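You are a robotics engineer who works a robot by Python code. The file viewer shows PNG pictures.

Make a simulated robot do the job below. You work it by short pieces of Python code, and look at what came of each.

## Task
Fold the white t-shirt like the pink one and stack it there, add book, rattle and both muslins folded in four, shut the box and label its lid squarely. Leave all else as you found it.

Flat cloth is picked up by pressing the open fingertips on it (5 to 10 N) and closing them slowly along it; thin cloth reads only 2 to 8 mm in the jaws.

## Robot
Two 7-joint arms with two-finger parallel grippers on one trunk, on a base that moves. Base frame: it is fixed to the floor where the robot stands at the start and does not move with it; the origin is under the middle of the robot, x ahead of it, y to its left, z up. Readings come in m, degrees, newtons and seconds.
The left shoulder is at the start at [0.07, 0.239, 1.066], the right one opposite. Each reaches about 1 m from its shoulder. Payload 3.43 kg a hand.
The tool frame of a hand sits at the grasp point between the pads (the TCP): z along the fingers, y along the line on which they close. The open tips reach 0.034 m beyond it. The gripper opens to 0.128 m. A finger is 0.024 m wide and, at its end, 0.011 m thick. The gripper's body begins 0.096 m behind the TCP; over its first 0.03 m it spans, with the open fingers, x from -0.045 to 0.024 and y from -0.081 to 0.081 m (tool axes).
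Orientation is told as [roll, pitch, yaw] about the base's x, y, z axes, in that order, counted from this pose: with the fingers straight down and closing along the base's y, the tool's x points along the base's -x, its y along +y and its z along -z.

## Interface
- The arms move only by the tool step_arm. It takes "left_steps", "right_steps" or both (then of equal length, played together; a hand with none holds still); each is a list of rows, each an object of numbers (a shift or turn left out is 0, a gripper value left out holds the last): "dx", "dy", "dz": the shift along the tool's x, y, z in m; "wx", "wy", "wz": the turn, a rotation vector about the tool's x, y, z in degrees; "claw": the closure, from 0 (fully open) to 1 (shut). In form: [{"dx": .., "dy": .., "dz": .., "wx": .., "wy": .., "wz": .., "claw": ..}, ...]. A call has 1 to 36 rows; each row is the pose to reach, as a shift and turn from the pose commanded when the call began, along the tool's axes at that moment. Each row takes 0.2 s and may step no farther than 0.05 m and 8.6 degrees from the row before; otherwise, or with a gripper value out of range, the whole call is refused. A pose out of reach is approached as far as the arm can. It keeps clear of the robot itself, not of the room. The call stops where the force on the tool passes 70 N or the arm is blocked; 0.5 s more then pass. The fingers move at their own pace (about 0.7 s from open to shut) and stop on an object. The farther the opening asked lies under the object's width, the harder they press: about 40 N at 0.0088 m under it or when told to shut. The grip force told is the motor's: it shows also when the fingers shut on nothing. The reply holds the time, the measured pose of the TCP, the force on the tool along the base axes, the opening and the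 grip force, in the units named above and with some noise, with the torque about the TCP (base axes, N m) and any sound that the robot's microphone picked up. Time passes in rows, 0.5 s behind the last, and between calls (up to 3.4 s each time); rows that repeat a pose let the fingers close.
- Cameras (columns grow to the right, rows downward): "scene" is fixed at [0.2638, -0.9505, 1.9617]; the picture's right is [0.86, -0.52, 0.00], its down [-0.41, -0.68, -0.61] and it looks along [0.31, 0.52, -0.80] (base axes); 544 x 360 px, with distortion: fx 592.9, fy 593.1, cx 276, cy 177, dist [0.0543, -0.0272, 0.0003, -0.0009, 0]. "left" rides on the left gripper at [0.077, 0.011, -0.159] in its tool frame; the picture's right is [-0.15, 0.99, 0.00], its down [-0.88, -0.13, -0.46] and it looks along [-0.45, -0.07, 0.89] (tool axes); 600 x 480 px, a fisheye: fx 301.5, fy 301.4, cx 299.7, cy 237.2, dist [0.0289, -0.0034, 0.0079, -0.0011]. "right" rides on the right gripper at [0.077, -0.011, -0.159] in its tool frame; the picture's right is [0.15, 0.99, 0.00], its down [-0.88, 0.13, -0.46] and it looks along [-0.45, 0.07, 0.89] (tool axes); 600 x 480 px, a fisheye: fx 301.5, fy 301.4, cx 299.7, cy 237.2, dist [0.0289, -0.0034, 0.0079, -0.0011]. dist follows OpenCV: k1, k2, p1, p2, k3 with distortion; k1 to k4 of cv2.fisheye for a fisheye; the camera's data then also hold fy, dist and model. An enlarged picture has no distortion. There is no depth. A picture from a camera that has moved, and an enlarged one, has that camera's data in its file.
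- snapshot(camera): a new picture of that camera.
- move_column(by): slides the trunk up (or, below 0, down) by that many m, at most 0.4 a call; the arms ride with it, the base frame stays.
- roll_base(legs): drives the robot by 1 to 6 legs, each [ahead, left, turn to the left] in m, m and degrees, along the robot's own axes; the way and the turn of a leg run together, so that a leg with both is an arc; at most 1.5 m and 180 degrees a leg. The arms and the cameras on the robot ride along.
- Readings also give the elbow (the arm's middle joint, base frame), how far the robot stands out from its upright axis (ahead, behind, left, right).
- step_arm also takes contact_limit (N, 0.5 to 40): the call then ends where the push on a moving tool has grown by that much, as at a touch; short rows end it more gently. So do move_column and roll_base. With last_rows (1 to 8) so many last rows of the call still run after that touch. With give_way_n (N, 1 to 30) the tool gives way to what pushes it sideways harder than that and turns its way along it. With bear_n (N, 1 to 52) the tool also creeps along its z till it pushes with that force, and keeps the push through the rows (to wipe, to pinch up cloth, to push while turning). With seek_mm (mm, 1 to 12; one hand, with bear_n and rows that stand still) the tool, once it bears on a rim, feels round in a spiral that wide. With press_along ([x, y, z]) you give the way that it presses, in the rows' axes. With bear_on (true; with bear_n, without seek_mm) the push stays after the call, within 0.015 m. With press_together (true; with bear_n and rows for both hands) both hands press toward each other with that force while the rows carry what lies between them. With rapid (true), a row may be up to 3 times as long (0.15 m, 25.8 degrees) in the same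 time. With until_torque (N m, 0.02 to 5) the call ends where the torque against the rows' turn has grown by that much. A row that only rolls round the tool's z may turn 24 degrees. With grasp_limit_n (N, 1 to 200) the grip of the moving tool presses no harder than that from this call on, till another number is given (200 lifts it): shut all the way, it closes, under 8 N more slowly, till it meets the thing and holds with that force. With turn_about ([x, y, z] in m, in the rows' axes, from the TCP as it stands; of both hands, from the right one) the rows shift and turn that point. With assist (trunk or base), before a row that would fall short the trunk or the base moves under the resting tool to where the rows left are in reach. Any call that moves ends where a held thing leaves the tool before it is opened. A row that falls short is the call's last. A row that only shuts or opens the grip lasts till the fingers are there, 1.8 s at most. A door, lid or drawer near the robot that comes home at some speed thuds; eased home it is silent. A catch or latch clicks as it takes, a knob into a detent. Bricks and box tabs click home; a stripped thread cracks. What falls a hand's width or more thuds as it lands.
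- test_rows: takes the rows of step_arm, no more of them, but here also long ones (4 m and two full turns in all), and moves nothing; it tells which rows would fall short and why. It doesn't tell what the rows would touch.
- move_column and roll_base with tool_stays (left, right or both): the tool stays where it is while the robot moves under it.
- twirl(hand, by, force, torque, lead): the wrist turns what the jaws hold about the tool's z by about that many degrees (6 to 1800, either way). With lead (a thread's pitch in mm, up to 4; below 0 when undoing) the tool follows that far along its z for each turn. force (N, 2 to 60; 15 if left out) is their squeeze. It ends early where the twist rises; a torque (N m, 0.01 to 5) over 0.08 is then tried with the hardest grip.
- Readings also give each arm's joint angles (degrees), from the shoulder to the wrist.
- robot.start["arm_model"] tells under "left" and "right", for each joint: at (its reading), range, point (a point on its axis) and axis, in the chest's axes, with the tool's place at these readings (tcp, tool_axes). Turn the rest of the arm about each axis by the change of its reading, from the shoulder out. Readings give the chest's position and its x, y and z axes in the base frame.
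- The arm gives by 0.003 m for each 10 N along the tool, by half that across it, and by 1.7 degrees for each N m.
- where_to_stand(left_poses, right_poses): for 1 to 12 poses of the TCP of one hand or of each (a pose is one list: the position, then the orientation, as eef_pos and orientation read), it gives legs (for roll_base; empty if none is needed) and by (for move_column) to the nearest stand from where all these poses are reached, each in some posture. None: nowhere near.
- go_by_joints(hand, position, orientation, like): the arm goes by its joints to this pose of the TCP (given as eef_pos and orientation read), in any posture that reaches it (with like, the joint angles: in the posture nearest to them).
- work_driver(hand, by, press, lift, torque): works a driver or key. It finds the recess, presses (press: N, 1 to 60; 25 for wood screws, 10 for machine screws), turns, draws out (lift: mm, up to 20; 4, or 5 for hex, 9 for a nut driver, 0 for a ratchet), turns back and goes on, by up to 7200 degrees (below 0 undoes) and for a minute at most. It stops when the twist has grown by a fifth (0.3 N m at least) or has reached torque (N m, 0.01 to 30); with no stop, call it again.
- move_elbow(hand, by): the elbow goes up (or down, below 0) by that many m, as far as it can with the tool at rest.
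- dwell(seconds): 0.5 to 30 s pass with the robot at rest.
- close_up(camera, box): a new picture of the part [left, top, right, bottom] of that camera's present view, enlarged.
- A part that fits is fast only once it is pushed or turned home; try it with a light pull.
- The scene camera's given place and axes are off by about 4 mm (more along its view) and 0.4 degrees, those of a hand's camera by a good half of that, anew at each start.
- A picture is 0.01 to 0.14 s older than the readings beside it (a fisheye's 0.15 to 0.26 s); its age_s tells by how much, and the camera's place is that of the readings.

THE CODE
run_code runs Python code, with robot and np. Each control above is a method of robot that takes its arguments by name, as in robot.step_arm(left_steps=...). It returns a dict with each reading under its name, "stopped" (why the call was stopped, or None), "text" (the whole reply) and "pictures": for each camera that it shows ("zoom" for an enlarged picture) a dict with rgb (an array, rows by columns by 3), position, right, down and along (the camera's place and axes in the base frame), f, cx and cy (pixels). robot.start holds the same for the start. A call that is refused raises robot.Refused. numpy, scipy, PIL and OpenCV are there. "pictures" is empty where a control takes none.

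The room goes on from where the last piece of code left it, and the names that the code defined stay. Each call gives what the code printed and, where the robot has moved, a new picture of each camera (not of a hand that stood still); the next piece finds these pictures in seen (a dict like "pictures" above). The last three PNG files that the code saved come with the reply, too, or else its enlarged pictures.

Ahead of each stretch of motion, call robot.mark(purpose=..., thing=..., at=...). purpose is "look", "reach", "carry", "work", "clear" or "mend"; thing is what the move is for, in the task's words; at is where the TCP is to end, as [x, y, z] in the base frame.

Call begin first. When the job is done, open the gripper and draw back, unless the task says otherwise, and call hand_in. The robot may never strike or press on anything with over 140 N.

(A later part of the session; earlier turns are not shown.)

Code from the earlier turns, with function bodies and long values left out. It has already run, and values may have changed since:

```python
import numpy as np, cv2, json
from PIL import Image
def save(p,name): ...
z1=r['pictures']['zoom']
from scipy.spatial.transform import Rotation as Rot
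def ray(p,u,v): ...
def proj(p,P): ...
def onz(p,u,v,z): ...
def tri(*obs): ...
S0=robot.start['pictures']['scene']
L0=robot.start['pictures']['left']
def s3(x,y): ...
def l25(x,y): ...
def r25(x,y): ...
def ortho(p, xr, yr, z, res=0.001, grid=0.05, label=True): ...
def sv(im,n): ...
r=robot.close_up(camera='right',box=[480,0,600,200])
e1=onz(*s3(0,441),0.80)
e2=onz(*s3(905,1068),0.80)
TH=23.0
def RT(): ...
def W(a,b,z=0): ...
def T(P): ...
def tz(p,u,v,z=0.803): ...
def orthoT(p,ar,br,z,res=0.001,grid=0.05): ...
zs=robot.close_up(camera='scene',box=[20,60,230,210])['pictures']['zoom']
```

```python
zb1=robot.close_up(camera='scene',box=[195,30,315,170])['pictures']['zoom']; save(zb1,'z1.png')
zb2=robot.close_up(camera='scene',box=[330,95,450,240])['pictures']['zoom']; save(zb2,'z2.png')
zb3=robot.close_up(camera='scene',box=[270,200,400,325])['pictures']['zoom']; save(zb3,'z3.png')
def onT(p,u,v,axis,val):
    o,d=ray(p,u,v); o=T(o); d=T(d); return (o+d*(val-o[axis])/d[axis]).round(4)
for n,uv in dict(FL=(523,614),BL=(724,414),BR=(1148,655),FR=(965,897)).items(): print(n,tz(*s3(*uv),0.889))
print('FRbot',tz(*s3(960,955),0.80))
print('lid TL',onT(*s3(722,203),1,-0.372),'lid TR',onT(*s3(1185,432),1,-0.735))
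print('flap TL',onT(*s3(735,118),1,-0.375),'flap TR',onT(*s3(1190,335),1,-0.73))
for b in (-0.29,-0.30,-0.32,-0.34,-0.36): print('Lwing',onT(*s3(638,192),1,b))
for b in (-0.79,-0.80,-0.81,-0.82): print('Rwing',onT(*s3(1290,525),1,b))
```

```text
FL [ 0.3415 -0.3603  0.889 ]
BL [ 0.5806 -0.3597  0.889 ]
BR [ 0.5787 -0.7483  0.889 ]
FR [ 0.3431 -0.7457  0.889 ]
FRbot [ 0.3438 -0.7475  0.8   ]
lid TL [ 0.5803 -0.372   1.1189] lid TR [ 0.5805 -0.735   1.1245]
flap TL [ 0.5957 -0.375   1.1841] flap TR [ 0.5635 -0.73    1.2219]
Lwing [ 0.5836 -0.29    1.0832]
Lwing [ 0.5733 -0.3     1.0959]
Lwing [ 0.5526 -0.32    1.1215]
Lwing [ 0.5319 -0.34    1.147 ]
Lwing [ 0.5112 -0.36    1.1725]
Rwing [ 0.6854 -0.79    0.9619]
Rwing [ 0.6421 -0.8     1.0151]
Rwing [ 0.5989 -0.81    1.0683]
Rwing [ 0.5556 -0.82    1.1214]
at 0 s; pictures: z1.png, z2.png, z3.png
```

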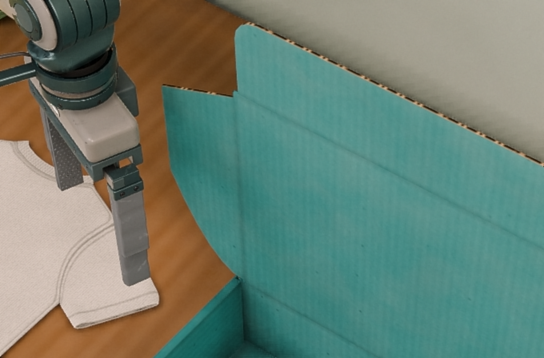

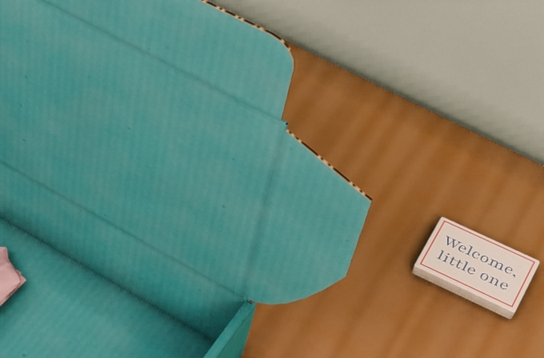

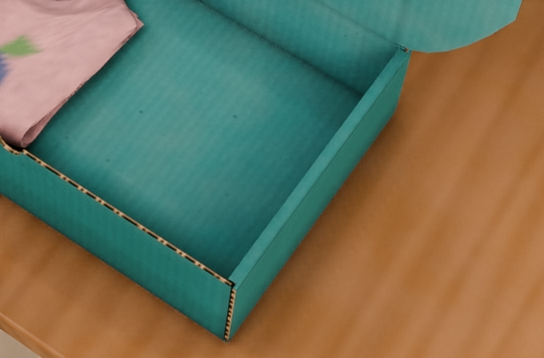

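```python
from scipy.interpolate import PchipInterpolator
ST=dict(robot.start); R00=np.diag([-1.,1,-1]); TIP=0.034
GAP={'left':0.128,'right':0.128}
def upd(r):
    for k,v in r.items():
        if k not in('pictures',): ST[k]=v
    return r
def Rz(d): return Rot.from_euler('z',d,degrees=True).as_matrix()
def Ra(d): return Rot.from_euler('x',d,degrees=True).as_matrix()
def Rb(d): return Rot.from_euler('y',d,degrees=True).as_matrix()
def ori(yaw=0,lean=0,toward=0):
    # table-frame tool rotation. yaw about z; body leans by 'lean' deg toward heading 'toward' (0=+a, 90=+b)
    ax=np.array([-np.sin(np.radians(toward)),np.cos(np.radians(toward)),0])
    return Rot.from_rotvec(ax*np.radians(lean)).as_matrix()@Rz(yaw)@R00
def cur(h):
    R=RT().T@Rot.from_euler('xyz',ST[h+'_orientation'],degrees=True).as_matrix()@R00
    return T(ST[h+'_eef_pos'])+TIP*R[:,2],R      # tip point and rotation, table frame
def tcpW(p,R): return [round(float(x),4) for x in RT()@(np.array(p,float)-TIP*R[:,2])]
def poseW(p,R): return tcpW(p,R)+[float(x) for x in Rot.from_matrix(RT()@R@R00.T).as_euler('xyz',degrees=True)]
def mkrow(h,p,R,g=None):
    p0,R0_=cur(h); d=R0_.T@((np.array(p,float)-TIP*R[:,2])-(p0-TIP*R0_[:,2])); w=Rot.from_matrix(R0_.T@R).as_rotvec(degrees=True)
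    row=dict(dx=d[0],dy=d[1],dz=d[2],wx=w[0],wy=w[1],wz=w[2])
    if g is not None: row['claw']=float(np.clip(1-g/0.128,0,1))
    return {k:round(float(v),5) for k,v in row.items()}
def path(h,wps,start=None):
    # wps: (n rows, tip, R or None, gap or None) -> list of (tip,R,gap) on a smooth curve
    p0,R0_=cur(h) if start is None else start[:2]; g0=GAP[h] if start is None else start[2]
    t=[0];P=[p0];Rs=[R0_];G=[g0]
    for n,p,R,g in wps:
        t.append(t[-1]+n);P.append(P[-1] if p is None else np.array(p,float));Rs.append(Rs[-1] if R is None else R);G.append(G[-1] if g is None else g)
    ts=np.arange(1,t[-1]+1); Pi=PchipInterpolator(t,np.array(P))(ts) if len(t)>2 else np.array([P[0]+(P[1]-P[0])*k/t[1] for k in ts])
    out=[]
    for k,p in zip(ts,Pi):
        i=int(np.searchsorted(t,k)); s=(k-t[i-1])/(t[i]-t[i-1])
        R=Rot.from_rotvec(Rot.from_matrix(Rs[i]@Rs[i-1].T).as_rotvec()*s).as_matrix()@Rs[i-1]
        out.append((p,R,G[i-1]+(G[i]-G[i-1])*s))
    return out
def rows_of(h,pl):
    rows=[];gp=GAP[h]
    for p,R,g in pl:
        ch=abs(g-gp)>1e-6
        rows.append(mkrow(h,p,R,g if ch else None)); gp=g
    return rows
def steps_max(rows):
    P=np.array([[0,0,0]]+[[r['dx'],r['dy'],r['dz']] for r in rows]); Q=Rot.from_rotvec([[0,0,0]]+[[r['wx'],r['wy'],r['wz']] for r in rows],degrees=True)
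    return round(np.linalg.norm(np.diff(P,axis=0),axis=1).max(),4), round(np.degrees((Q[:-1].inv()*Q[1:]).magnitude()).max(),2)
def show(r=None):
    for h in('left','right'):
        p,R=cur(h); print(h,'tip',p.round(4),'z',R[:,2].round(2),'y',R[:,1].round(2),'F',T(ST[h+'_force']).round(1),'gap',ST[h+'_finger_gap'],'gf',ST[h+'_gripper_force'],'J',ST[h+'_joint angles'],'elb',T(ST[h+'_elbow']).round(2))
    if r is not None:
        print('t',r.get('time_s'),'stopped',r.get('stopped'))
        for l in r['text'].split('\n'):
            if not any(l.startswith(s) for s in('left_','right_','time_s','trunk','robot x','stands','chest')): print('  >',l)
def go(L=None,R=None,test=False,quiet=False,**kw):
    a={};pls={}
    for h,w in(('left',L),('right',R)):
        if w is not None:
            pls[h]=path(h,w); a[h+'_steps']=rows_of(h,pls[h])
    if len(a)==2:
        n=max(len(v) for v in a.values())
        for k in a:
            while len(a[k])<n: a[k].append({q:v for q,v in a[k][-1].items() if q!='claw'})
    if test:
        print({k:(len(v),steps_max(v)) for k,v in a.items()}); print(robot.test_rows(**a)['text']); return
    r=upd(robot.step_arm(**a,**kw))
    for h in pls: GAP[h]=pls[h][-1][2]
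    if not quiet: show(r)
    return r
def testkeys(L=None,R=None):
    a={}
    if L: a['left_steps']=[mkrow('left',*x) for x in L]
    if R: a['right_steps']=[mkrow('right',*x) for x in R]
    print(robot.test_rows(**a)['text'])
def mark(purpose,thing,p,R=None): robot.mark(purpose=purpose,thing=thing,at=tcpW(p,ori() if R is None else R))
show()
Lk=[((0.543,-0.235,0.86),ori(-32,10,150),0.03),((0.543,-0.235,0.805),ori(-32,10,150),0.03),((0.548,-0.13,0.88),ori(0,10,90),0),((0.548,-0.03,0.82),ori(22,28,105),0),((0.548,0.0,0.88),ori(22,28,105),0.03),
    ((0.543,0.129,0.805),ori(32),0.03),((0.548,0.02,0.88),ori(0,10,-90),0),((0.548,-0.07,0.82),ori(-22,28,-105),0)]
Rk=[((0.317,-0.17,0.93),ori(0),0.03),((0.317,-0.17,0.805),ori(0),0.03),((0.317,-0.135,0.84),ori(0,20,90),0),((0.317,-0.095,0.82),ori(0,42,90),0),((0.317,-0.05,0.88),ori(0,30,90),0.03),
    ((0.317,0.065,0.805),ori(0),0.03),((0.317,0.03,0.84),ori(0,20,-90),0),((0.317,-0.01,0.82),ori(0,42,-90),0)]
testkeys(Lk,Rk)
```

```text
left tip [ 0.5316 -0.2407  0.9176] z [-0.  0. -1.] y [0.39 0.92 0.  ] F [0. 0. 0.] gap 0.128 gf 0.0 J [100.8, 13.7, -86.0, 92.0, 100.6, -96.2, 79.2] elb [0.57 0.1  1.15]
right tip [ 0.1373 -0.5865  0.9782] z [-0.  0. -1.] y [0.39 0.92 0.  ] F [0. 0. 0.] gap 0.128 gf 0.0 J [18.4, 108.7, 0.5, 125.5, -64.2, 94.9, -146.4] elb [-0.2  -0.62  1.21]
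right hand would fall short: row 1, 2, 3, 4, 5, 6, 7, 8 (row 1: joint 2 at its end (1 is at the shoulder); short by 0.082 m and 4.0 degrees; another posture of the arm reaches the last pose; with assist the robot looks for a place from which the rows are in reach)
at 0 s; pictures: scene
```

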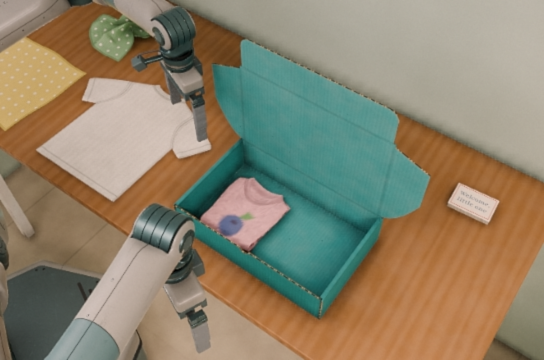

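```python
from scipy.optimize import least_squares
AM=robot.start['arm_model']
def rodr(ax,th):
    K=np.array([[0,-ax[2],ax[1]],[ax[2],0,-ax[0]],[-ax[1],ax[0],0]]); return np.eye(3)+np.sin(th)*K+(1-np.cos(th))*K@K
MD={h:dict(at=np.array(AM[h]['at']),rg=np.array(AM[h]['range']),pt=np.array(AM[h]['point']),ax=np.array([np.array(a)/np.linalg.norm(a) for a in AM[h]['axis']]),tcp=np.array(AM[h]['tcp']),ta=np.array(AM[h]['tool_axes']).T) for h in AM}
def fk(h,q,jac=False):
    m=MD[h];R=np.eye(3);t=np.zeros(3);pts=[];axs=[]
    for i in range(7):
        pts.append(R@m['pt'][i]+t);axs.append(R@m['ax'][i])
        Ri=rodr(m['ax'][i],np.radians(q[i]-m['at'][i])); ti=m['pt'][i]-Ri@m['pt'][i]
        t=R@ti+t;R=R@Ri
    p=R@m['tcp']+t; Rt=R@m['ta']; pts=np.array(pts);axs=np.array(axs)
    if jac: return p,Rt,pts,np.vstack([np.cross(axs,p-pts).T,axs.T])
    return p,Rt,pts
def chest(stand=None):
    # returns chest origin and axes in table frame; stand=(a,b,heading_rel_table,z)
    if stand is None: return T(ST['chest position']),RT().T@np.array(ST['chest axes']).T
    return np.array([stand[0],stand[1],stand[3]]),Rz(stand[2])
def ik(h,tip,R,q0,stand=None,iters=60,null=0.0):
    c,Rc=chest(stand); pt=Rc.T@(np.array(tip)-TIP*R[:,2]-c); Rt=Rc.T@R; q=np.array(q0,float); rg=MD[h]['rg']
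    for it in range(iters):
        p,Rr,pts,J=fk(h,q,True); e=np.r_[pt-p,Rot.from_matrix(Rt@Rr.T).as_rotvec()]
        if np.linalg.norm(e)<2e-4 and (null==0 or it>iters-5): break
        Ji=J.T@np.linalg.inv(J@J.T+1e-4*np.eye(6)); dq=Ji@e
        if null and it<iters-6:
            x=(q-rg.mean(1))/(np.ptp(rg,axis=1)/2); g=-null*x**5; dq+=(np.eye(7)-Ji@J)@g
        dq=np.degrees(dq); dq*=min(1,15/max(1e-9,abs(dq).max())); q=np.clip(q+dq,rg[:,0],rg[:,1])
    p,Rr,pts=fk(h,q); err=np.linalg.norm(np.r_[pt-p,0.2*Rot.from_matrix(Rt@Rr.T).as_rotvec()])
    return q,err,(pts@Rc.T+c)
def margin(h,q): rg=MD[h]['rg']; return np.minimum(q-rg[:,0],rg[:,1]-q)
def sols(h,tip,R,stand=None,n=60,seed=0):
    rs=np.random.RandomState(seed);rg=MD[h]['rg'];out=[]
    for _ in range(n):
        q,e,pts=ik(h,tip,R,rs.uniform(rg[:,0],rg[:,1]),stand)
        if e<1e-3: out.append((q,pts))
    return out
np.set_printoptions(suppress=True,linewidth=200)
for h in MD:
    for q in ([0,0,0,2,0,0,0],[90,0,0,2,0,0,0],[0,0,0,90,0,0,0],[0,90,0,90,0,0,0]):
        p,R,pts=fk(h,q); print(h,q,'elbow',pts[3].round(2),'wrist',pts[5].round(2),'tcp',p.round(2))
for q,pts in sorted(sols('right',(0.317,-0.17,0.805),ori(0)),key=lambda s:s[0][0]): print(q.round(0),'m',margin('right',q).min().round(0),'elbow',pts[3].round(2))
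```

```text
left [0, 0, 0, 2, 0, 0, 0] elbow [ 0.1   0.24 -0.43] wrist [ 0.08  0.24 -0.77] tcp [ 0.09  0.24 -1.  ]
left [90, 0, 0, 2, 0, 0, 0] elbow [0.49 0.24 0.03] wrist [0.83 0.24 0.01] tcp [1.07 0.24 0.02]
left [0, 0, 0, 90, 0, 0, 0] elbow [ 0.1   0.24 -0.43] wrist [ 0.44  0.24 -0.46] tcp [ 0.67  0.24 -0.46]
left [0, 90, 0, 90, 0, 0, 0] elbow [ 0.1   0.67 -0.  ] wrist [0.44 0.7  0.  ] tcp [0.67 0.7  0.  ]
right [0, 0, 0, 2, 0, 0, 0] elbow [ 0.1  -0.24 -0.43] wrist [ 0.08 -0.24 -0.76] tcp [ 0.09 -0.24 -1.  ]
right [90, 0, 0, 2, 0, 0, 0] elbow [ 0.49 -0.24  0.03] wrist [ 0.83 -0.24  0.02] tcp [ 1.07 -0.24  0.02]
right [0, 0, 0, 90, 0, 0, 0] elbow [ 0.1  -0.24 -0.43] wrist [ 0.44 -0.24 -0.46] tcp [ 0.67 -0.24 -0.46]
right [0, 90, 0, 90, 0, 0, 0] elbow [ 0.1  -0.67  0.  ] wrist [ 0.44 -0.7   0.  ] tcp [ 0.67 -0.7   0.  ]
[  70.   15.  -68.  136.   88. -115.   95.] m 0.0 elbow [ 0.31 -0.48  0.93]
[  70.   15.  -68.  136.   88. -115.   95.] m 0.0 elbow [ 0.31 -0.48  0.93]
[  70.   15.  -68.  136.   88. -115.   95.] m 0.0 elbow [ 0.31 -0.48  0.93]
[ 70.  15. -68. 136. -92. 115. -85.] m 0.0 elbow [ 0.31 -0.48  0.93]
[ 70.  15. -68. 136. -92. 115. -85.] m 0.0 elbow [ 0.31 -0.48  0.93]
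[ 70.  15. -68. 136. -92. 115. -85.] m 0.0 elbow [ 0.31 -0.48  0.93]
[ 70.  15. -68. 136. -92. 115. -85.] m 0.0 elbow [ 0.31 -0.48  0.93]
[ 70.  15. -68. 136. -92. 115. -85.] m 0.0 elbow [ 0.31 -0.48  0.93]
[ 70.  15. -68. 136. -92. 115. -85.] m 0.0 elbow [ 0.31 -0.48  0.93]
[ 72.  15. -70. 136. -92. 113. -85.] m 2.0 elbow [ 0.31 -0.48  0.94]
[  80.   17.  -78.  136.   90. -103.   95.] m 8.0 elbow [ 0.31 -0.5   1.  ]
[  82.   18.  -80.  136.   90. -100.   95.] m 8.0 elbow [ 0.31 -0.5   1.01]
[ 98.  18. -97. 136. -87.  81. -86.] m 8.0 elbow [ 0.31 -0.5   1.12]
[101.  18. -99. 136. -87.  79. -86.] m 8.0 elbow [ 0.31 -0.5   1.14]
[ 107.   17. -106.  136.   94.  -71.   94.] m 8.0 elbow [ 0.31 -0.49  1.18]
[ 145.  -10. -143.  136.  -55.   16. -113.] m 4.0 elbow [ 0.25 -0.26  1.39]
at 0 s; pictures: none, as the robot has not moved
```

```python
def track(h,keys,q0,stand=None,null=0.15,verbose=True,sub=4):
    q=np.array(q0,float);out=[];prev=None
    for k in keys:
        q,e,pts=ik(h,k[0],k[1],q,stand,iters=80,null=null)
        out.append((q,e,pts))
        if verbose: print('  ',np.round(k[0],3),q.round(0),'m',margin(h,q).min().round(0),'err',round(e,4),'elb',pts[3].round(2),'wr',pts[5].round(2))
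    return out
for zc in (1.22,1.32):
    print('trunk',zc); st=(0.003,-0.003,-23,zc)
    track('right',Rk,[40,30,-50,120,-100,90,-90],st); print()
    track('left',Lk,ST['left_joint angles'],st)
```

```text
trunk 1.22
   [ 0.317 -0.17   0.93 ] [  97.   18. -102.  136.  -92.   78.  -85.] m 8.0 err 0.0 elb [ 0.32 -0.5   1.27] wr [ 0.32 -0.17  1.2 ]
   [ 0.317 -0.17   0.805] [  80.   18. -108.  131. -111.   81.  -86.] m 13.0 err 0.0 elb [ 0.31 -0.5   1.14] wr [ 0.32 -0.17  1.08]
   [ 0.317 -0.135  0.84 ] [  92.   -6. -114.  125.  -96.   88.  -72.] m 17.0 err 0.0 elb [ 0.39 -0.35  1.22] wr [ 0.32 -0.04  1.09]
   [ 0.317 -0.095  0.82 ] [  84.  -23. -119.  106.  -89.  106.  -70.] m 0.0 err 0.0074 elb [ 0.4  -0.22  1.16] wr [0.32 0.08 1.02]
   [ 0.317 -0.05   0.88 ] [  95.  -23. -110.  111.  -83.   95.  -70.] m 0.0 err 0.0017 elb [ 0.4  -0.22  1.25] wr [0.32 0.08 1.11]
   [0.317 0.065 0.805] [  77.  -16. -106.  112. -106.   84.  -72.] m 7.0 err 0.0 elb [ 0.39 -0.26  1.12] wr [0.32 0.07 1.08]
   [0.317 0.03  0.84 ] [  74.    3.  -99.  126. -113.   72.  -78.] m 18.0 err 0.0 elb [ 0.35 -0.4   1.1 ] wr [ 0.32 -0.06  1.09]
   [ 0.317 -0.01   0.82 ] [  55.   24.  -89.  128. -114.   57. -105.] m 16.0 err 0.0 elb [ 0.22 -0.51  0.99] wr [ 0.32 -0.19  1.02]

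   [ 0.543 -0.235  0.86 ] [ 84.  17. -97. 101.  73. -81.  78.] m 34.0 err 0.0 elb [0.58 0.11 1.17] wr [ 0.5  -0.21  1.13]
   [ 0.543 -0.235  0.805] [ 77.  16. -96.  99.  66. -80.  77.] m 35.0 err 0.0 elb [0.57 0.12 1.12] wr [ 0.5  -0.21  1.07]
   [ 0.548 -0.13   0.88 ] [ 81.  35. -90. 113.  79. -78. 101.] m 31.0 err 0.0 elb [0.58 0.25 1.16] wr [ 0.55 -0.08  1.15]
   [ 0.548 -0.03   0.82 ] [ 49.  57. -68. 128.  58. -65. 112.] m 16.0 err 0.0 elb [0.48 0.43 1.06] wr [0.52 0.09 1.06]
   [0.548 0.    0.88 ] [ 52.  62. -63. 132.  66. -69. 111.] m 12.0 err 0.0 elb [0.47 0.46 1.09] wr [0.52 0.12 1.12]
   [0.543 0.129 0.805] [ 62.  64. -81. 126.  70. -84. 117.] m 18.0 err 0.0 elb [0.48 0.46 1.12] wr [0.54 0.13 1.08]
   [0.548 0.02  0.88 ] [  90.   42. -103.  119.   86.  -88.  100.] m 25.0 err 0.0 elb [0.57 0.3  1.22] wr [ 0.55 -0.03  1.15]
   [ 0.548 -0.07   0.82 ] [  89.   16. -115.   99.   86.  -94.   86.] m 21.0 err 0.0 elb [0.58 0.11 1.2 ] wr [ 0.52 -0.19  1.06]
trunk 1.32
   [ 0.317 -0.17   0.93 ] [  83.   18. -107.  133. -108.   81.  -85.] m 11.0 err 0.0 elb [ 0.31 -0.5   1.26] wr [ 0.32 -0.17  1.2 ]
   [ 0.317 -0.17   0.805] [  67.   19. -110.  123. -124.   81.  -93.] m 21.0 err 0.0 elb [ 0.27 -0.5   1.15] wr [ 0.32 -0.17  1.08]
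   [ 0.317 -0.135  0.84 ] [  77.   -4. -119.  117. -110.   91.  -75.] m 19.0 err 0.0 elb [ 0.37 -0.35  1.21] wr [ 0.32 -0.04  1.09]
   [ 0.317 -0.095  0.82 ] [  69.  -22. -126.   96. -102.  107.  -75.] m 1.0 err 0.0 elb [ 0.37 -0.21  1.17] wr [0.32 0.09 1.02]
   [ 0.317 -0.05   0.88 ] [  79.  -22. -117.  105.  -97.   99.  -72.] m 1.0 err 0.0 elb [ 0.39 -0.22  1.23] wr [0.32 0.09 1.11]
   [0.317 0.065 0.805] [  62.  -14. -110.  104. -119.   85.  -79.] m 9.0 err 0.0 elb [ 0.35 -0.27  1.12] wr [0.32 0.07 1.08]
   [0.317 0.03  0.84 ] [  60.    5. -102.  119. -124.   72.  -87.] m 25.0 err 0.0 elb [ 0.31 -0.4   1.1 ] wr [ 0.32 -0.06  1.09]
   [ 0.317 -0.01   0.82 ] [  47.   25.  -93.  117. -118.   51. -115.] m 27.0 err 0.0 elb [ 0.18 -0.5   1.05] wr [ 0.32 -0.19  1.02]

   [ 0.543 -0.235  0.86 ] [ 71.  16. -95.  96.  61. -80.  75.] m 35.0 err 0.0 elb [0.56 0.12 1.18] wr [ 0.5  -0.21  1.13]
   [ 0.543 -0.235  0.805] [ 64.  15. -92.  91.  55. -79.  71.] m 36.0 err 0.0 elb [0.54 0.12 1.13] wr [ 0.5  -0.21  1.07]
   [ 0.548 -0.13   0.88 ] [ 66.  34. -86. 108.  68. -77.  97.] m 36.0 err 0.0 elb [0.56 0.25 1.17] wr [ 0.55 -0.08  1.15]
   [ 0.548 -0.03   0.82 ] [ 34.  52. -63. 119.  49. -60. 105.] m 25.0 err 0.0 elb [0.44 0.42 1.09] wr [0.52 0.09 1.06]
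   [0.548 0.    0.88 ] [ 33.  57. -55. 126.  55. -65. 104.] m 18.0 err 0.0 elb [0.44 0.45 1.12] wr [0.52 0.12 1.12]
   [0.543 0.129 0.805] [ 43.  59. -72. 117.  59. -81. 112.] m 27.0 err 0.0 elb [0.46 0.45 1.15] wr [0.54 0.13 1.08]
   [0.548 0.02  0.88 ] [  76.   41. -100.  114.   74.  -87.   98.] m 28.0 err 0.0 elb [0.56 0.3  1.23] wr [ 0.55 -0.03  1.15]
   [ 0.548 -0.07   0.82 ] [  76.   15. -112.   91.   75.  -93.   83.] m 22.0 err 0.0 elb [0.56 0.11 1.21] wr [ 0.52 -0.19  1.06]
at 0 s; pictures: none, as the robot has not moved
```

```python
mark('reach','white t-shirt',(0.543,-0.235,0.805))
r=upd(robot.move_column(by=0.25,tool_stays='both')); show(r); print(ST['chest position'])
Rk=[((0.317,-0.17,0.93),ori(0),0.03),((0.317,-0.17,0.805),ori(0),0.03),((0.317,-0.135,0.84),ori(0,15,90),0),((0.317,-0.095,0.82),ori(0,33,90),0),((0.317,-0.05,0.88),ori(0,25,90),0.03),
    ((0.317,0.065,0.805),ori(0),0.03),((0.317,0.03,0.84),ori(0,20,-90),0),((0.317,-0.01,0.82),ori(0,42,-90),0)]
testkeys(Lk,Rk)
```

```text
left tip [ 0.5313 -0.2408  0.9166] z [-0.  0. -1.] y [0.39 0.92 0.  ] F [-0.7  0.4 -0.2] gap 0.128 gf 0.1 J [82.0, 13.4, -98.3, 91.9, 81.8, -80.4, 79.7] elb [0.57 0.09 1.25]
right tip [ 0.1375 -0.5866  0.977 ] z [-0.  0. -1.] y [0.39 0.92 0.  ] F [-0.7  0.3  0.3] gap 0.128 gf 0.1 J [16.6, 96.7, -34.0, 132.2, -96.9, 72.8, -139.8] elb [-0.18 -0.65  1.35]
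t 4.1 stopped None
[0.0042, -0.0026, 1.3134]
right hand would fall short: row 1 (row 1: joint 4 at its end (1 is at the shoulder); short by 0.297 m and 15.0 degrees; another posture of the arm reaches the last pose; with assist the robot looks for a place from which the rows are in reach)
at 4 s; pictures: scene
```

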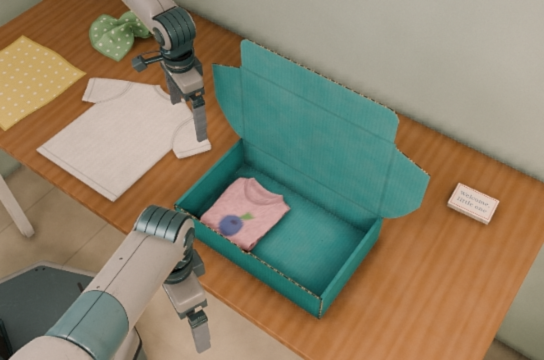

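```python
RLs=ori(-32.6,6,147.4)
Lw=[(8,(0.535,-0.239,0.90),ori(-28,3,147),0.07),(8,(0.543,-0.235,0.845),RLs,0.034)]
Rw=[(6,(0.30,-0.48,0.97),ori(-15),0.10),(5,(0.335,-0.30,0.94),ori(-6),0.06),(5,(0.319,-0.172,0.845),ori(0),0.03)]
go(Lw,Rw,test=True)
testkeys(None,[(p,R,g) for p,R,g in path('right',Rw)]+Rk[1:])
```

```text
{'left_steps': (16, (np.float64(0.0092), np.float64(0.74))), 'right_steps': (16, (np.float64(0.0415), np.float64(1.8)))}
every row is in reach
every row is in reach
at 4 s; pictures: scene
```

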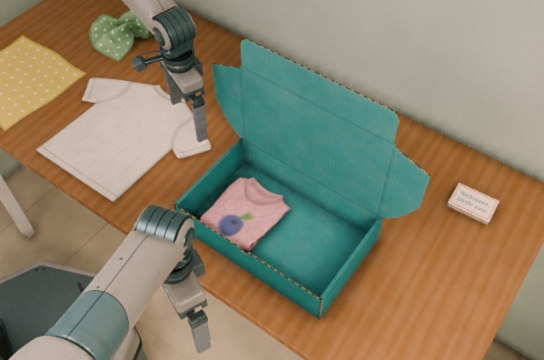

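```python
mark('reach','white t-shirt',(0.543,-0.235,0.805),RLs)
r=go(Lw,Rw)
```

```text
left tip [ 0.5435 -0.234   0.8472] z [ 0.09 -0.06 -0.99] y [ 0.54  0.84 -0.  ] F [-0.5  0.8  0.4] gap 0.034 gf 0.0 J [77.0, 14.7, -102.9, 92.9, 69.8, -72.8, 73.7] elb [0.57 0.1  1.21]
right tip [ 0.3188 -0.1707  0.8467] z [ 0.  0. -1.] y [0. 1. 0.] F [-0.5  0.2  0.1] gap 0.03 gf 0.0 J [57.4, 21.3, -92.4, 127.8, -123.2, 97.2, -97.9] elb [ 0.24 -0.5   1.09]
t 8.6 stopped None
  > left joints allow a turn about the tool's z of: [250.0, -140.0]
  > right joints allow a turn about the tool's z of: [280.0, -110.0]
at 9 s; pictures: scene, right, left
```

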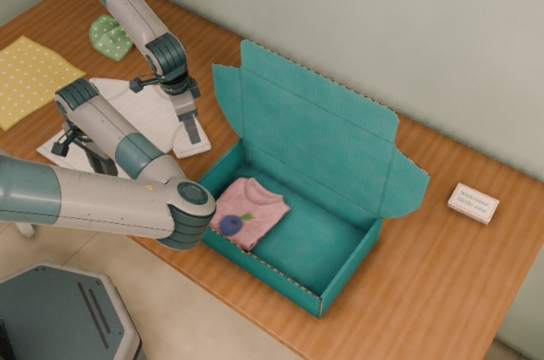

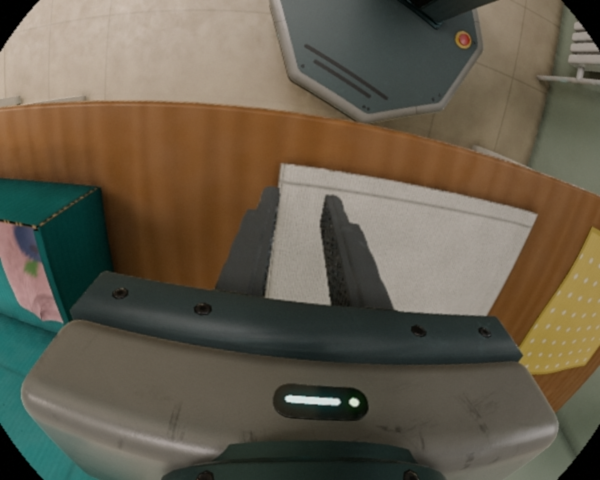

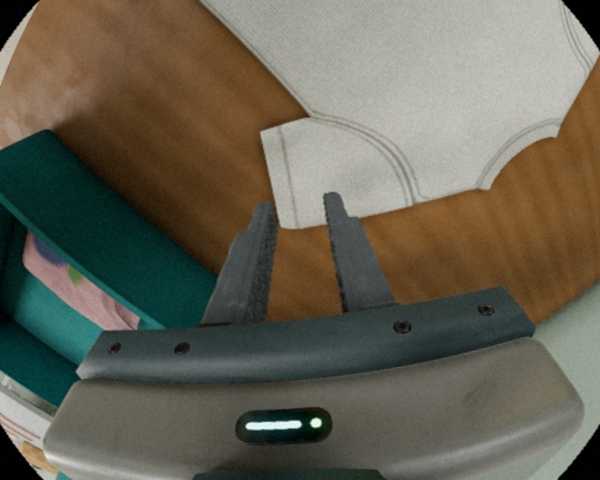

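```python
def foot(im,ar,br,res,p,R,g,col=(255,0,0)):
    for s in(1,-1):
        c=[np.array(p)+R[:,0]*x+R[:,1]*s*y for x,y in((-.012,g/2),(.012,g/2),(.012,g/2+.011),(-.012,g/2+.011))]
        cv2.polylines(im,[np.array([[(br[1]-q[1])/res,(ar[1]-q[0])/res] for q in c]).round().astype(np.int32)],True,col,1)
    return im
ar,br=(0.45,0.68),(-0.32,-0.05)
a1=foot(orthoT(seen['left'],ar,br,0.804,0.0004,0.02),ar,br,0.0004,(0.543,-0.235,0.804),RLs,0.034)
ar,br=(0.22,0.45),(-0.28,0.1)
a2=foot(orthoT(seen['right'],ar,br,0.804,0.0004,0.02),ar,br,0.0004,(0.319,-0.172,0.804),ori(),0.03)
n=min(len(a1),len(a2)); sv(np.hstack([a1[:n],a2[:n]]),'o1.png')
print(tri((seen['right'],281,164),s3(340,603)), tri((seen['right'],537,214),s3(110,449)), tri((seen['left'],260,132),s3(533,474),l25(726,319)), tri((seen['left'],281,229),s3(633,447),l25(726,524)))
```

```text
(array([ 0.3497, -0.0566,  0.8059]), [0.0016, 0.0016]) (array([0.2453, 0.1926, 0.8016]), [0.0026, 0.0026]) (array([ 0.5387, -0.0162,  0.808 ]), [0.0015, 0.0014, 0.0]) (array([ 0.6251, -0.0304,  0.806 ]), [0.0013, 0.0023, 0.001])
at 9 s; pictures: o1.png
```

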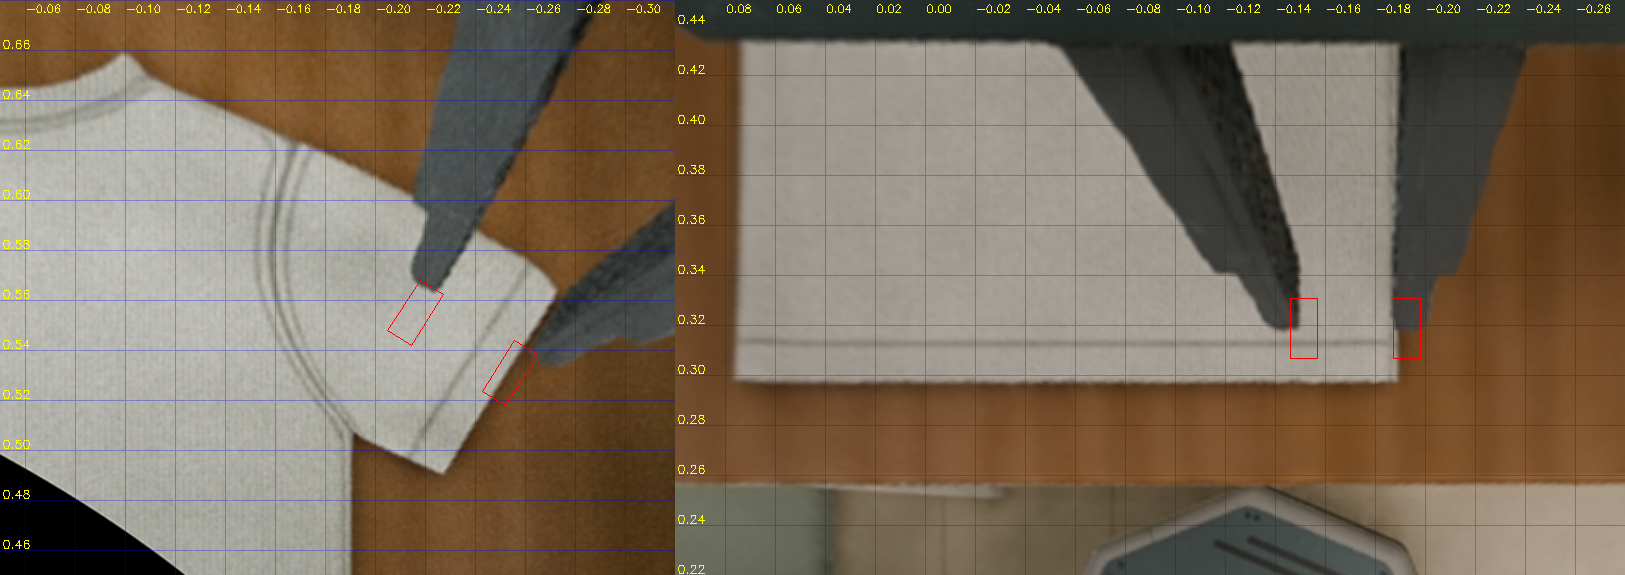

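```python
pL=np.array([0.545,-0.232,0.812]); pR=np.array([0.316,-0.169,0.811])
r=go([(4,pL,RLs,None)],[(4,pR,ori(),None)],quiet=True)
r=upd(robot.step_arm(left_steps=[{'dx':0}]*6,right_steps=[{'dx':0}]*6,bear_n=7)); show(r)
```

```text
left tip [ 0.5454 -0.2323  0.8037] z [ 0.09 -0.06 -0.99] y [ 0.54  0.84 -0.  ] F [-0.7  1.2  7.6] gap 0.034 gf 0.1 J [73.0, 13.9, -104.0, 88.8, 66.8, -70.1, 72.0] elb [0.56 0.1  1.19]
right tip [ 0.3157 -0.1691  0.8024] z [ 0.  0. -1.] y [0. 1. 0.] F [ 0.2 -1.9  8.3] gap 0.03 gf 0.1 J [54.3, 21.7, -95.6, 123.7, -128.3, 93.1, -100.3] elb [ 0.23 -0.5   1.08]
t 11.3 stopped None
  > left joints allow a turn about the tool's z of: [250.0, -150.0]
  > right joints allow a turn about the tool's z of: [290.0, -110.0]
at 11 s; pictures: scene, right, left
```

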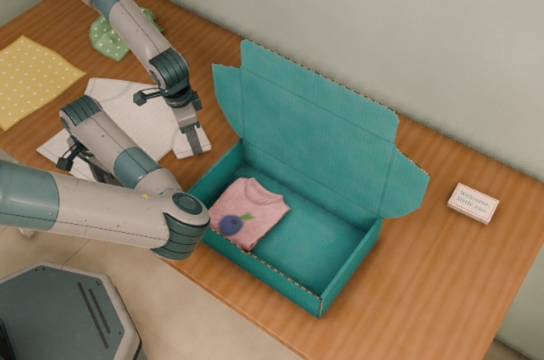

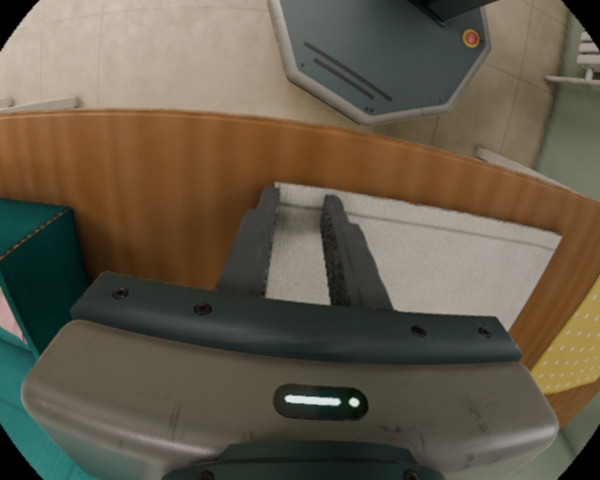

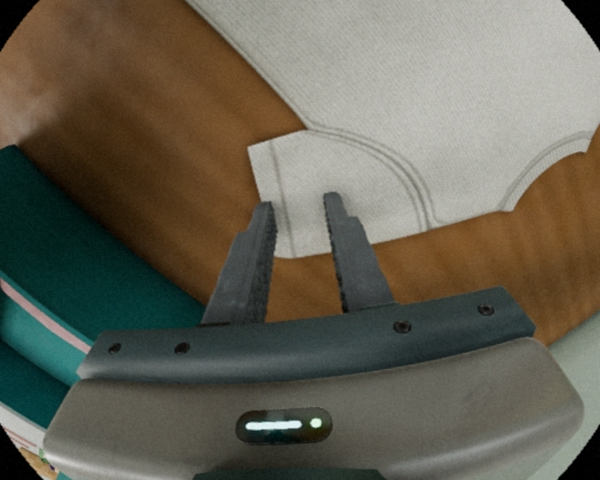

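```python
def pinch_rows(g0,shift,n=7,pre=0,post=1,gend=0.0):
    # shift: fraction (-1..1) of half closure along tool y
    rows=[{'dx':0.0} for _ in range(pre)]
    for k in range(1,n+1):
        g=g0+(gend-g0)*k/n
        rows.append({'dy':round(float(shift*min(g0-g,g0-0.005)/2),5),'claw':round(float(1-g/0.128),5)})
    rows+= [{'dy':rows[-1]['dy']} for _ in range(post)]
    return rows
def pinch(sl=None,sr=None,n=7,pre=0,bear=7,post=1):
    a={}
    if sl is not None: a['left_steps']=pinch_rows(GAP['left'],sl,n,pre,post); 
    if sr is not None: a['right_steps']=pinch_rows(GAP['right'],sr,n,pre,post)
    r=upd(robot.step_arm(**a,bear_n=bear))
    if sl is not None: GAP['left']=0
    if sr is not None: GAP['right']=0
    show(r); return r
mark('work','white t-shirt',(0.548,-0.03,0.82))
r=pinch(1,1)
def tipzoom(h,name,box=(220,130,380,290)):
    z=robot.close_up(camera=h,box=list(box))['pictures']['zoom']; 
    if name: save(z,name)
    return z
zl=tipzoom('left',None); zr=tipzoom('right',None); sv(np.hstack([zl['rgb'],zr['rgb']]),'z1.png')
```

```text
left tip [ 0.5525 -0.2221  0.8038] z [ 0.09 -0.06 -0.99] y [ 0.54  0.84 -0.01] F [-2.2 -0.9  6.6] gap 0.0033 gf 40.2 J [73.1, 15.5, -103.8, 89.5, 66.9, -69.7, 70.9] elb [0.56 0.11 1.19]
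right tip [ 0.3159 -0.1579  0.8025] z [ 0. -0. -1.] y [ 0.  1. -0.] F [-0.  -1.8  6.8] gap 0.0033 gf 39.6 J [54.1, 19.9, -95.8, 123.2, -128.3, 94.1, -99.3] elb [ 0.23 -0.48  1.07]
t 13.7 stopped None
  > left joints allow a turn about the tool's z of: [250.0, -150.0]
  > right joints allow a turn about the tool's z of: [290.0, -110.0]
at 14 s; pictures: scene, right, left, z1.png
```

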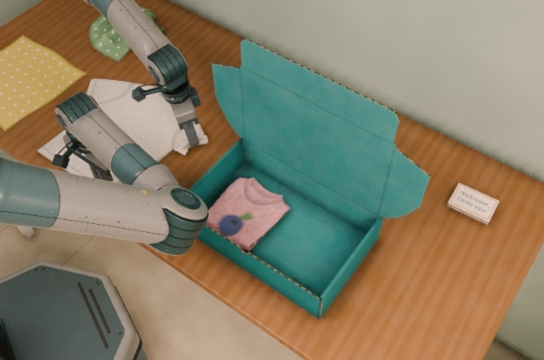

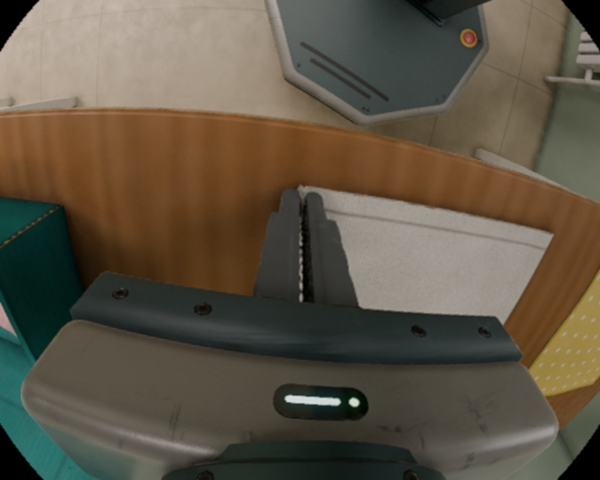

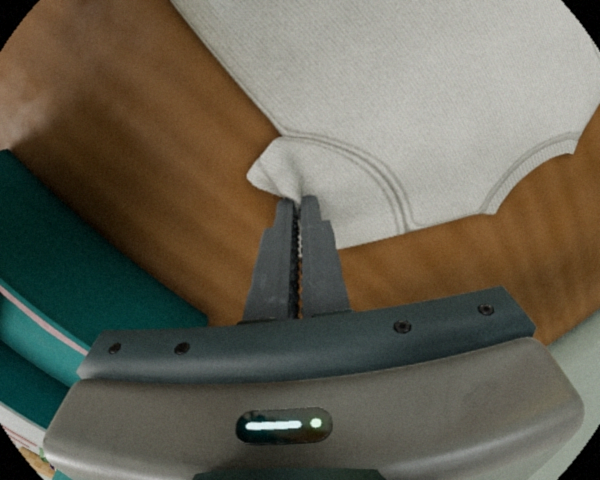

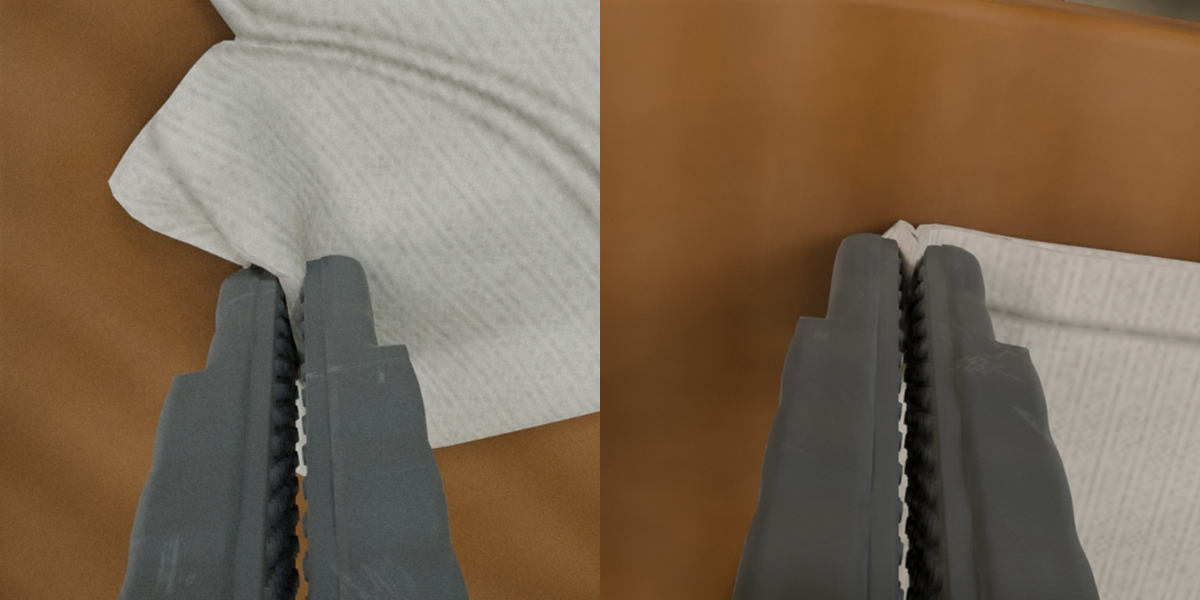

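```python
Lw=[(4,(0.5525,-0.200,0.845),ori(-22,4,130),None),(4,(0.552,-0.130,0.882),ori(-2,10,90),None),(4,(0.552,-0.062,0.858),ori(16,20,103),None),(4,(0.552,-0.037,0.822),ori(26,28,116),None)]
Rw=[(4,(0.316,-0.153,0.816),ori(0,6,90),None),(4,(0.316,-0.130,0.829),ori(0,16,90),None),(4,(0.316,-0.108,0.825),ori(0,26,90),None),(4,(0.316,-0.100,0.817),ori(0,34,90),None)]
go(Lw,Rw,test=True)
```

```text
{'left_steps': (16, (np.float64(0.0234), np.float64(5.38))), 'right_steps': (16, (np.float64(0.0089), np.float64(2.5)))}
every row is in reach
at 14 s; pictures: scene
```

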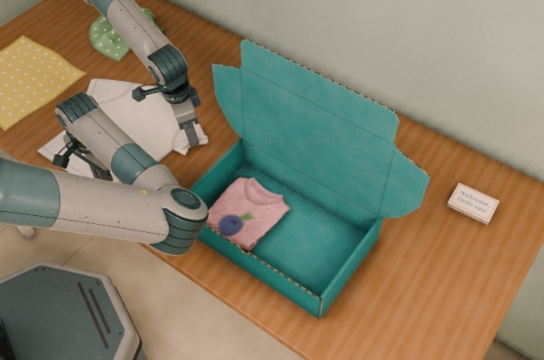

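```python
r=go(Lw,Rw)
def scz(box,name=None):
    z=robot.close_up(camera='scene',box=list(box))['pictures']['zoom']
    if name: save(z,name)
    return z
z=scz((40,60,220,200),'z1.png')
```

```text
left tip [ 0.5521 -0.0349  0.8197] z [ 0.21 -0.42 -0.88] y [-0.39  0.8  -0.47] F [-0.4  0.3 -0.7] gap 0.0033 gf 40.6 J [54.6, 53.4, -90.7, 121.8, 38.3, -54.4, 128.8] elb [0.5  0.4  1.15]
right tip [ 0.3155 -0.0987  0.8133] z [-0.   -0.56 -0.83] y [-0.    0.83 -0.56] F [ 0.2  1.2 -1.8] gap 0.0033 gf 40.4 J [69.2, -16.0, -121.2, 103.1, -107.5, 104.5, -74.5] elb [ 0.37 -0.26  1.16]
t 18.2 stopped None
  > left joints allow a turn about the tool's z of: [350.0, -120.0]
  > right joints allow a turn about the tool's z of: [250.0, -100.0]
at 19 s; pictures: scene, right, left, z1.png
```

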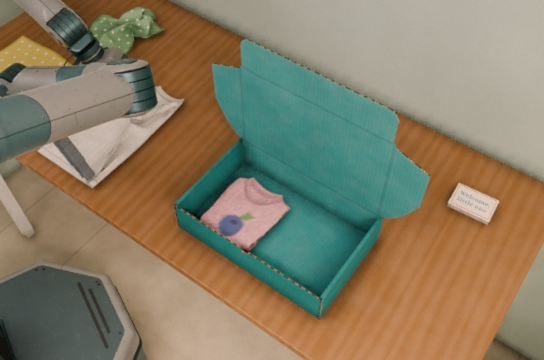

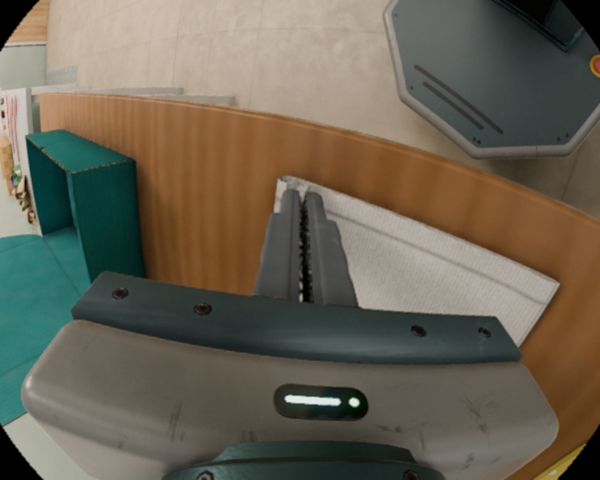

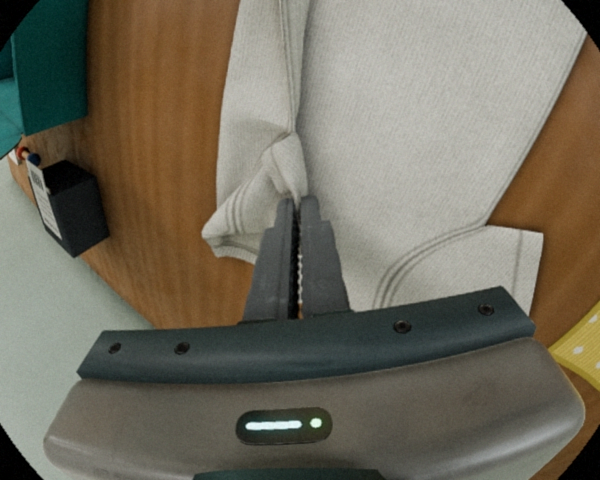

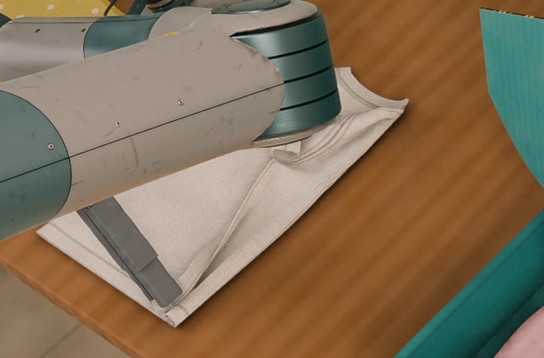

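```python
LA=seen['left']
zA=robot.close_up(camera='left',box=[0,120,130,270])['pictures']['zoom']; save(zA,'z1.png')
zA2=robot.close_up(camera='left',box=[0,135,60,185])['pictures']['zoom']; save(zA2,'z2.png')
ar,br=(0.26,0.70),(-0.22,0.2)
sv(np.hstack([orthoT(z,ar,br,0.808,0.0007,0.02),orthoT(LA,ar,br,0.808,0.0007,0.02)]),'o1.png')
```

```text
at 20 s; pictures: z1.png, z2.png, o1.png
```

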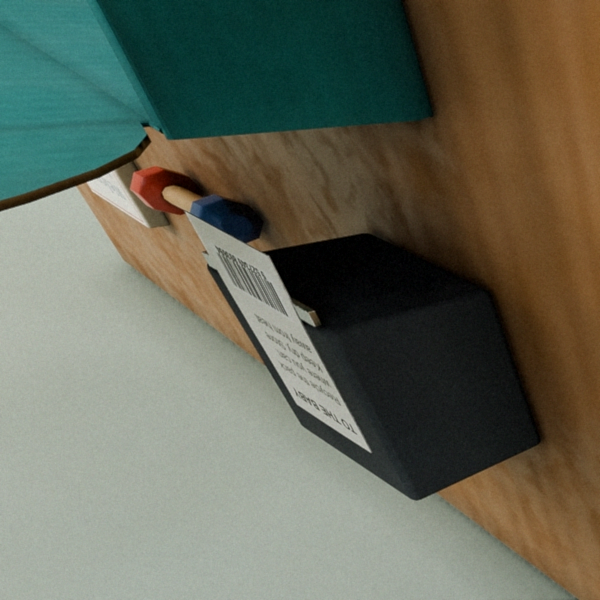

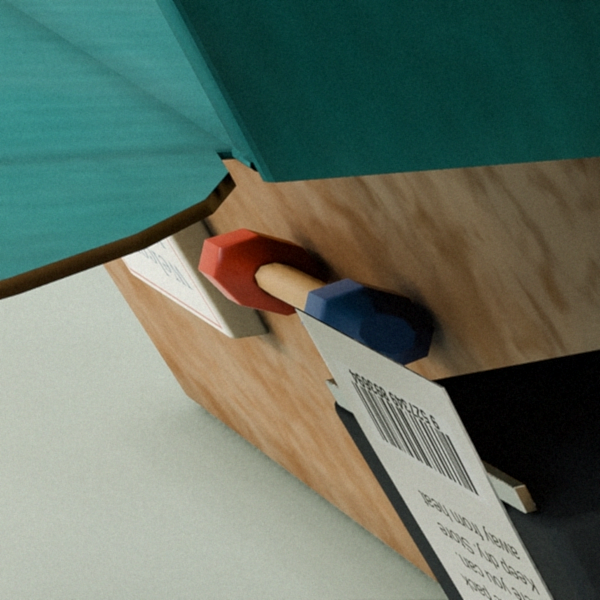

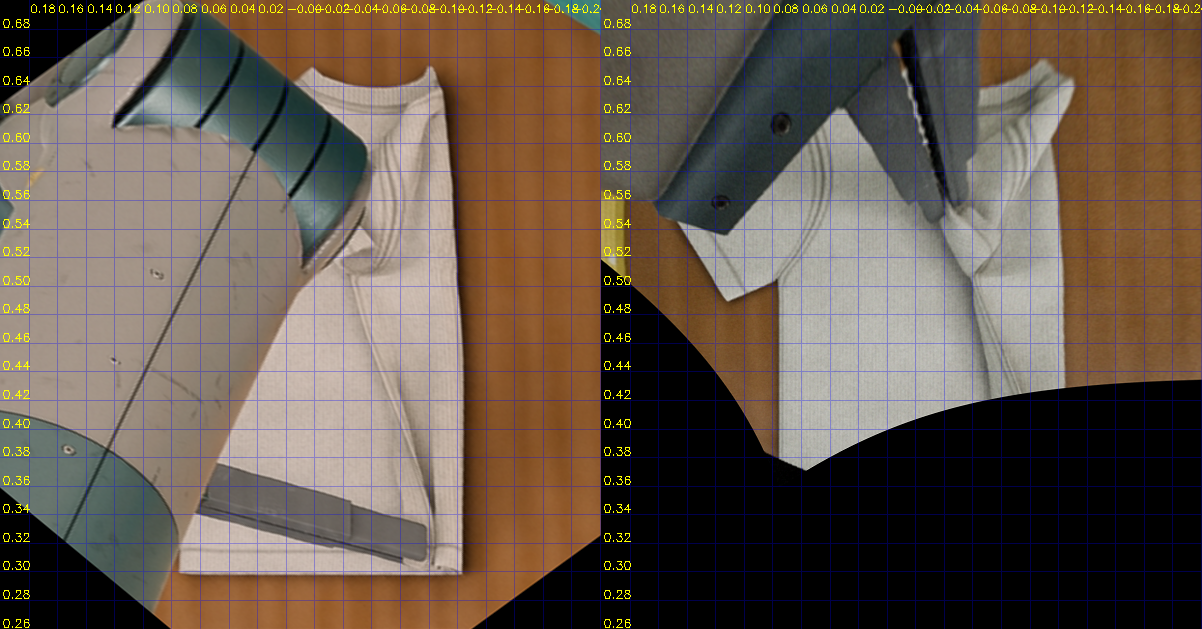

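```python
mark('clear','white t-shirt',(0.548,0.02,0.86))
RLs2=ori(32.6)
Lw=[(3,(0.549,-0.028,0.827),None,0.024),(4,(0.540,0.005,0.845),ori(28,24,116),0.03)]
Rw=[(3,(0.316,-0.093,0.821),None,0.024),(4,(0.316,-0.062,0.838),ori(0,26,90),0.03)]
r=go(Lw,Rw,quiet=True)
mark('reach','white t-shirt',(0.545,0.118,0.805),RLs2)
Lw=[(4,(0.542,0.07,0.858),ori(31,11,116),0.034),(4,(0.545,0.118,0.845),RLs2,0.034)]
Rw=[(4,(0.316,0.005,0.852),ori(0,12,90),0.03),(4,(0.316,0.055,0.845),ori(),0.03)]
r=go(Lw,Rw)
ar,br=(0.26,0.70),(-0.22,0.2)
z=scz((40,60,220,200),'z1.png')
sv(np.hstack([orthoT(seen['left'],ar,br,0.806,0.0007,0.02),orthoT(seen['right'],ar,br,0.806,0.0007,0.02)]),'o1.png')
```

```text
left tip [0.545  0.1177 0.8443] z [-0. -0. -1.] y [-0.54  0.84 -0.  ] F [-0.3 -0.2  0.4] gap 0.0344 gf 0.1 J [65.6, 60.7, -94.2, 121.4, 65.8, -74.8, 120.0] elb [0.5  0.44 1.22]
right tip [0.3167 0.0543 0.8452] z [ 0. -0. -1.] y [ 0.  1. -0.] F [-0.5 -0.3 -0.1] gap 0.0303 gf 0.1 J [66.8, -12.8, -107.4, 110.2, -115.7, 87.5, -75.8] elb [ 0.36 -0.28  1.15]
t 24.3 stopped None
  > left joints allow a turn about the tool's z of: [300.0, -50.0]
  > right joints allow a turn about the tool's z of: [270.0, -100.0]
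at 24 s; pictures: scene, right, left, z1.png, o1.png
```

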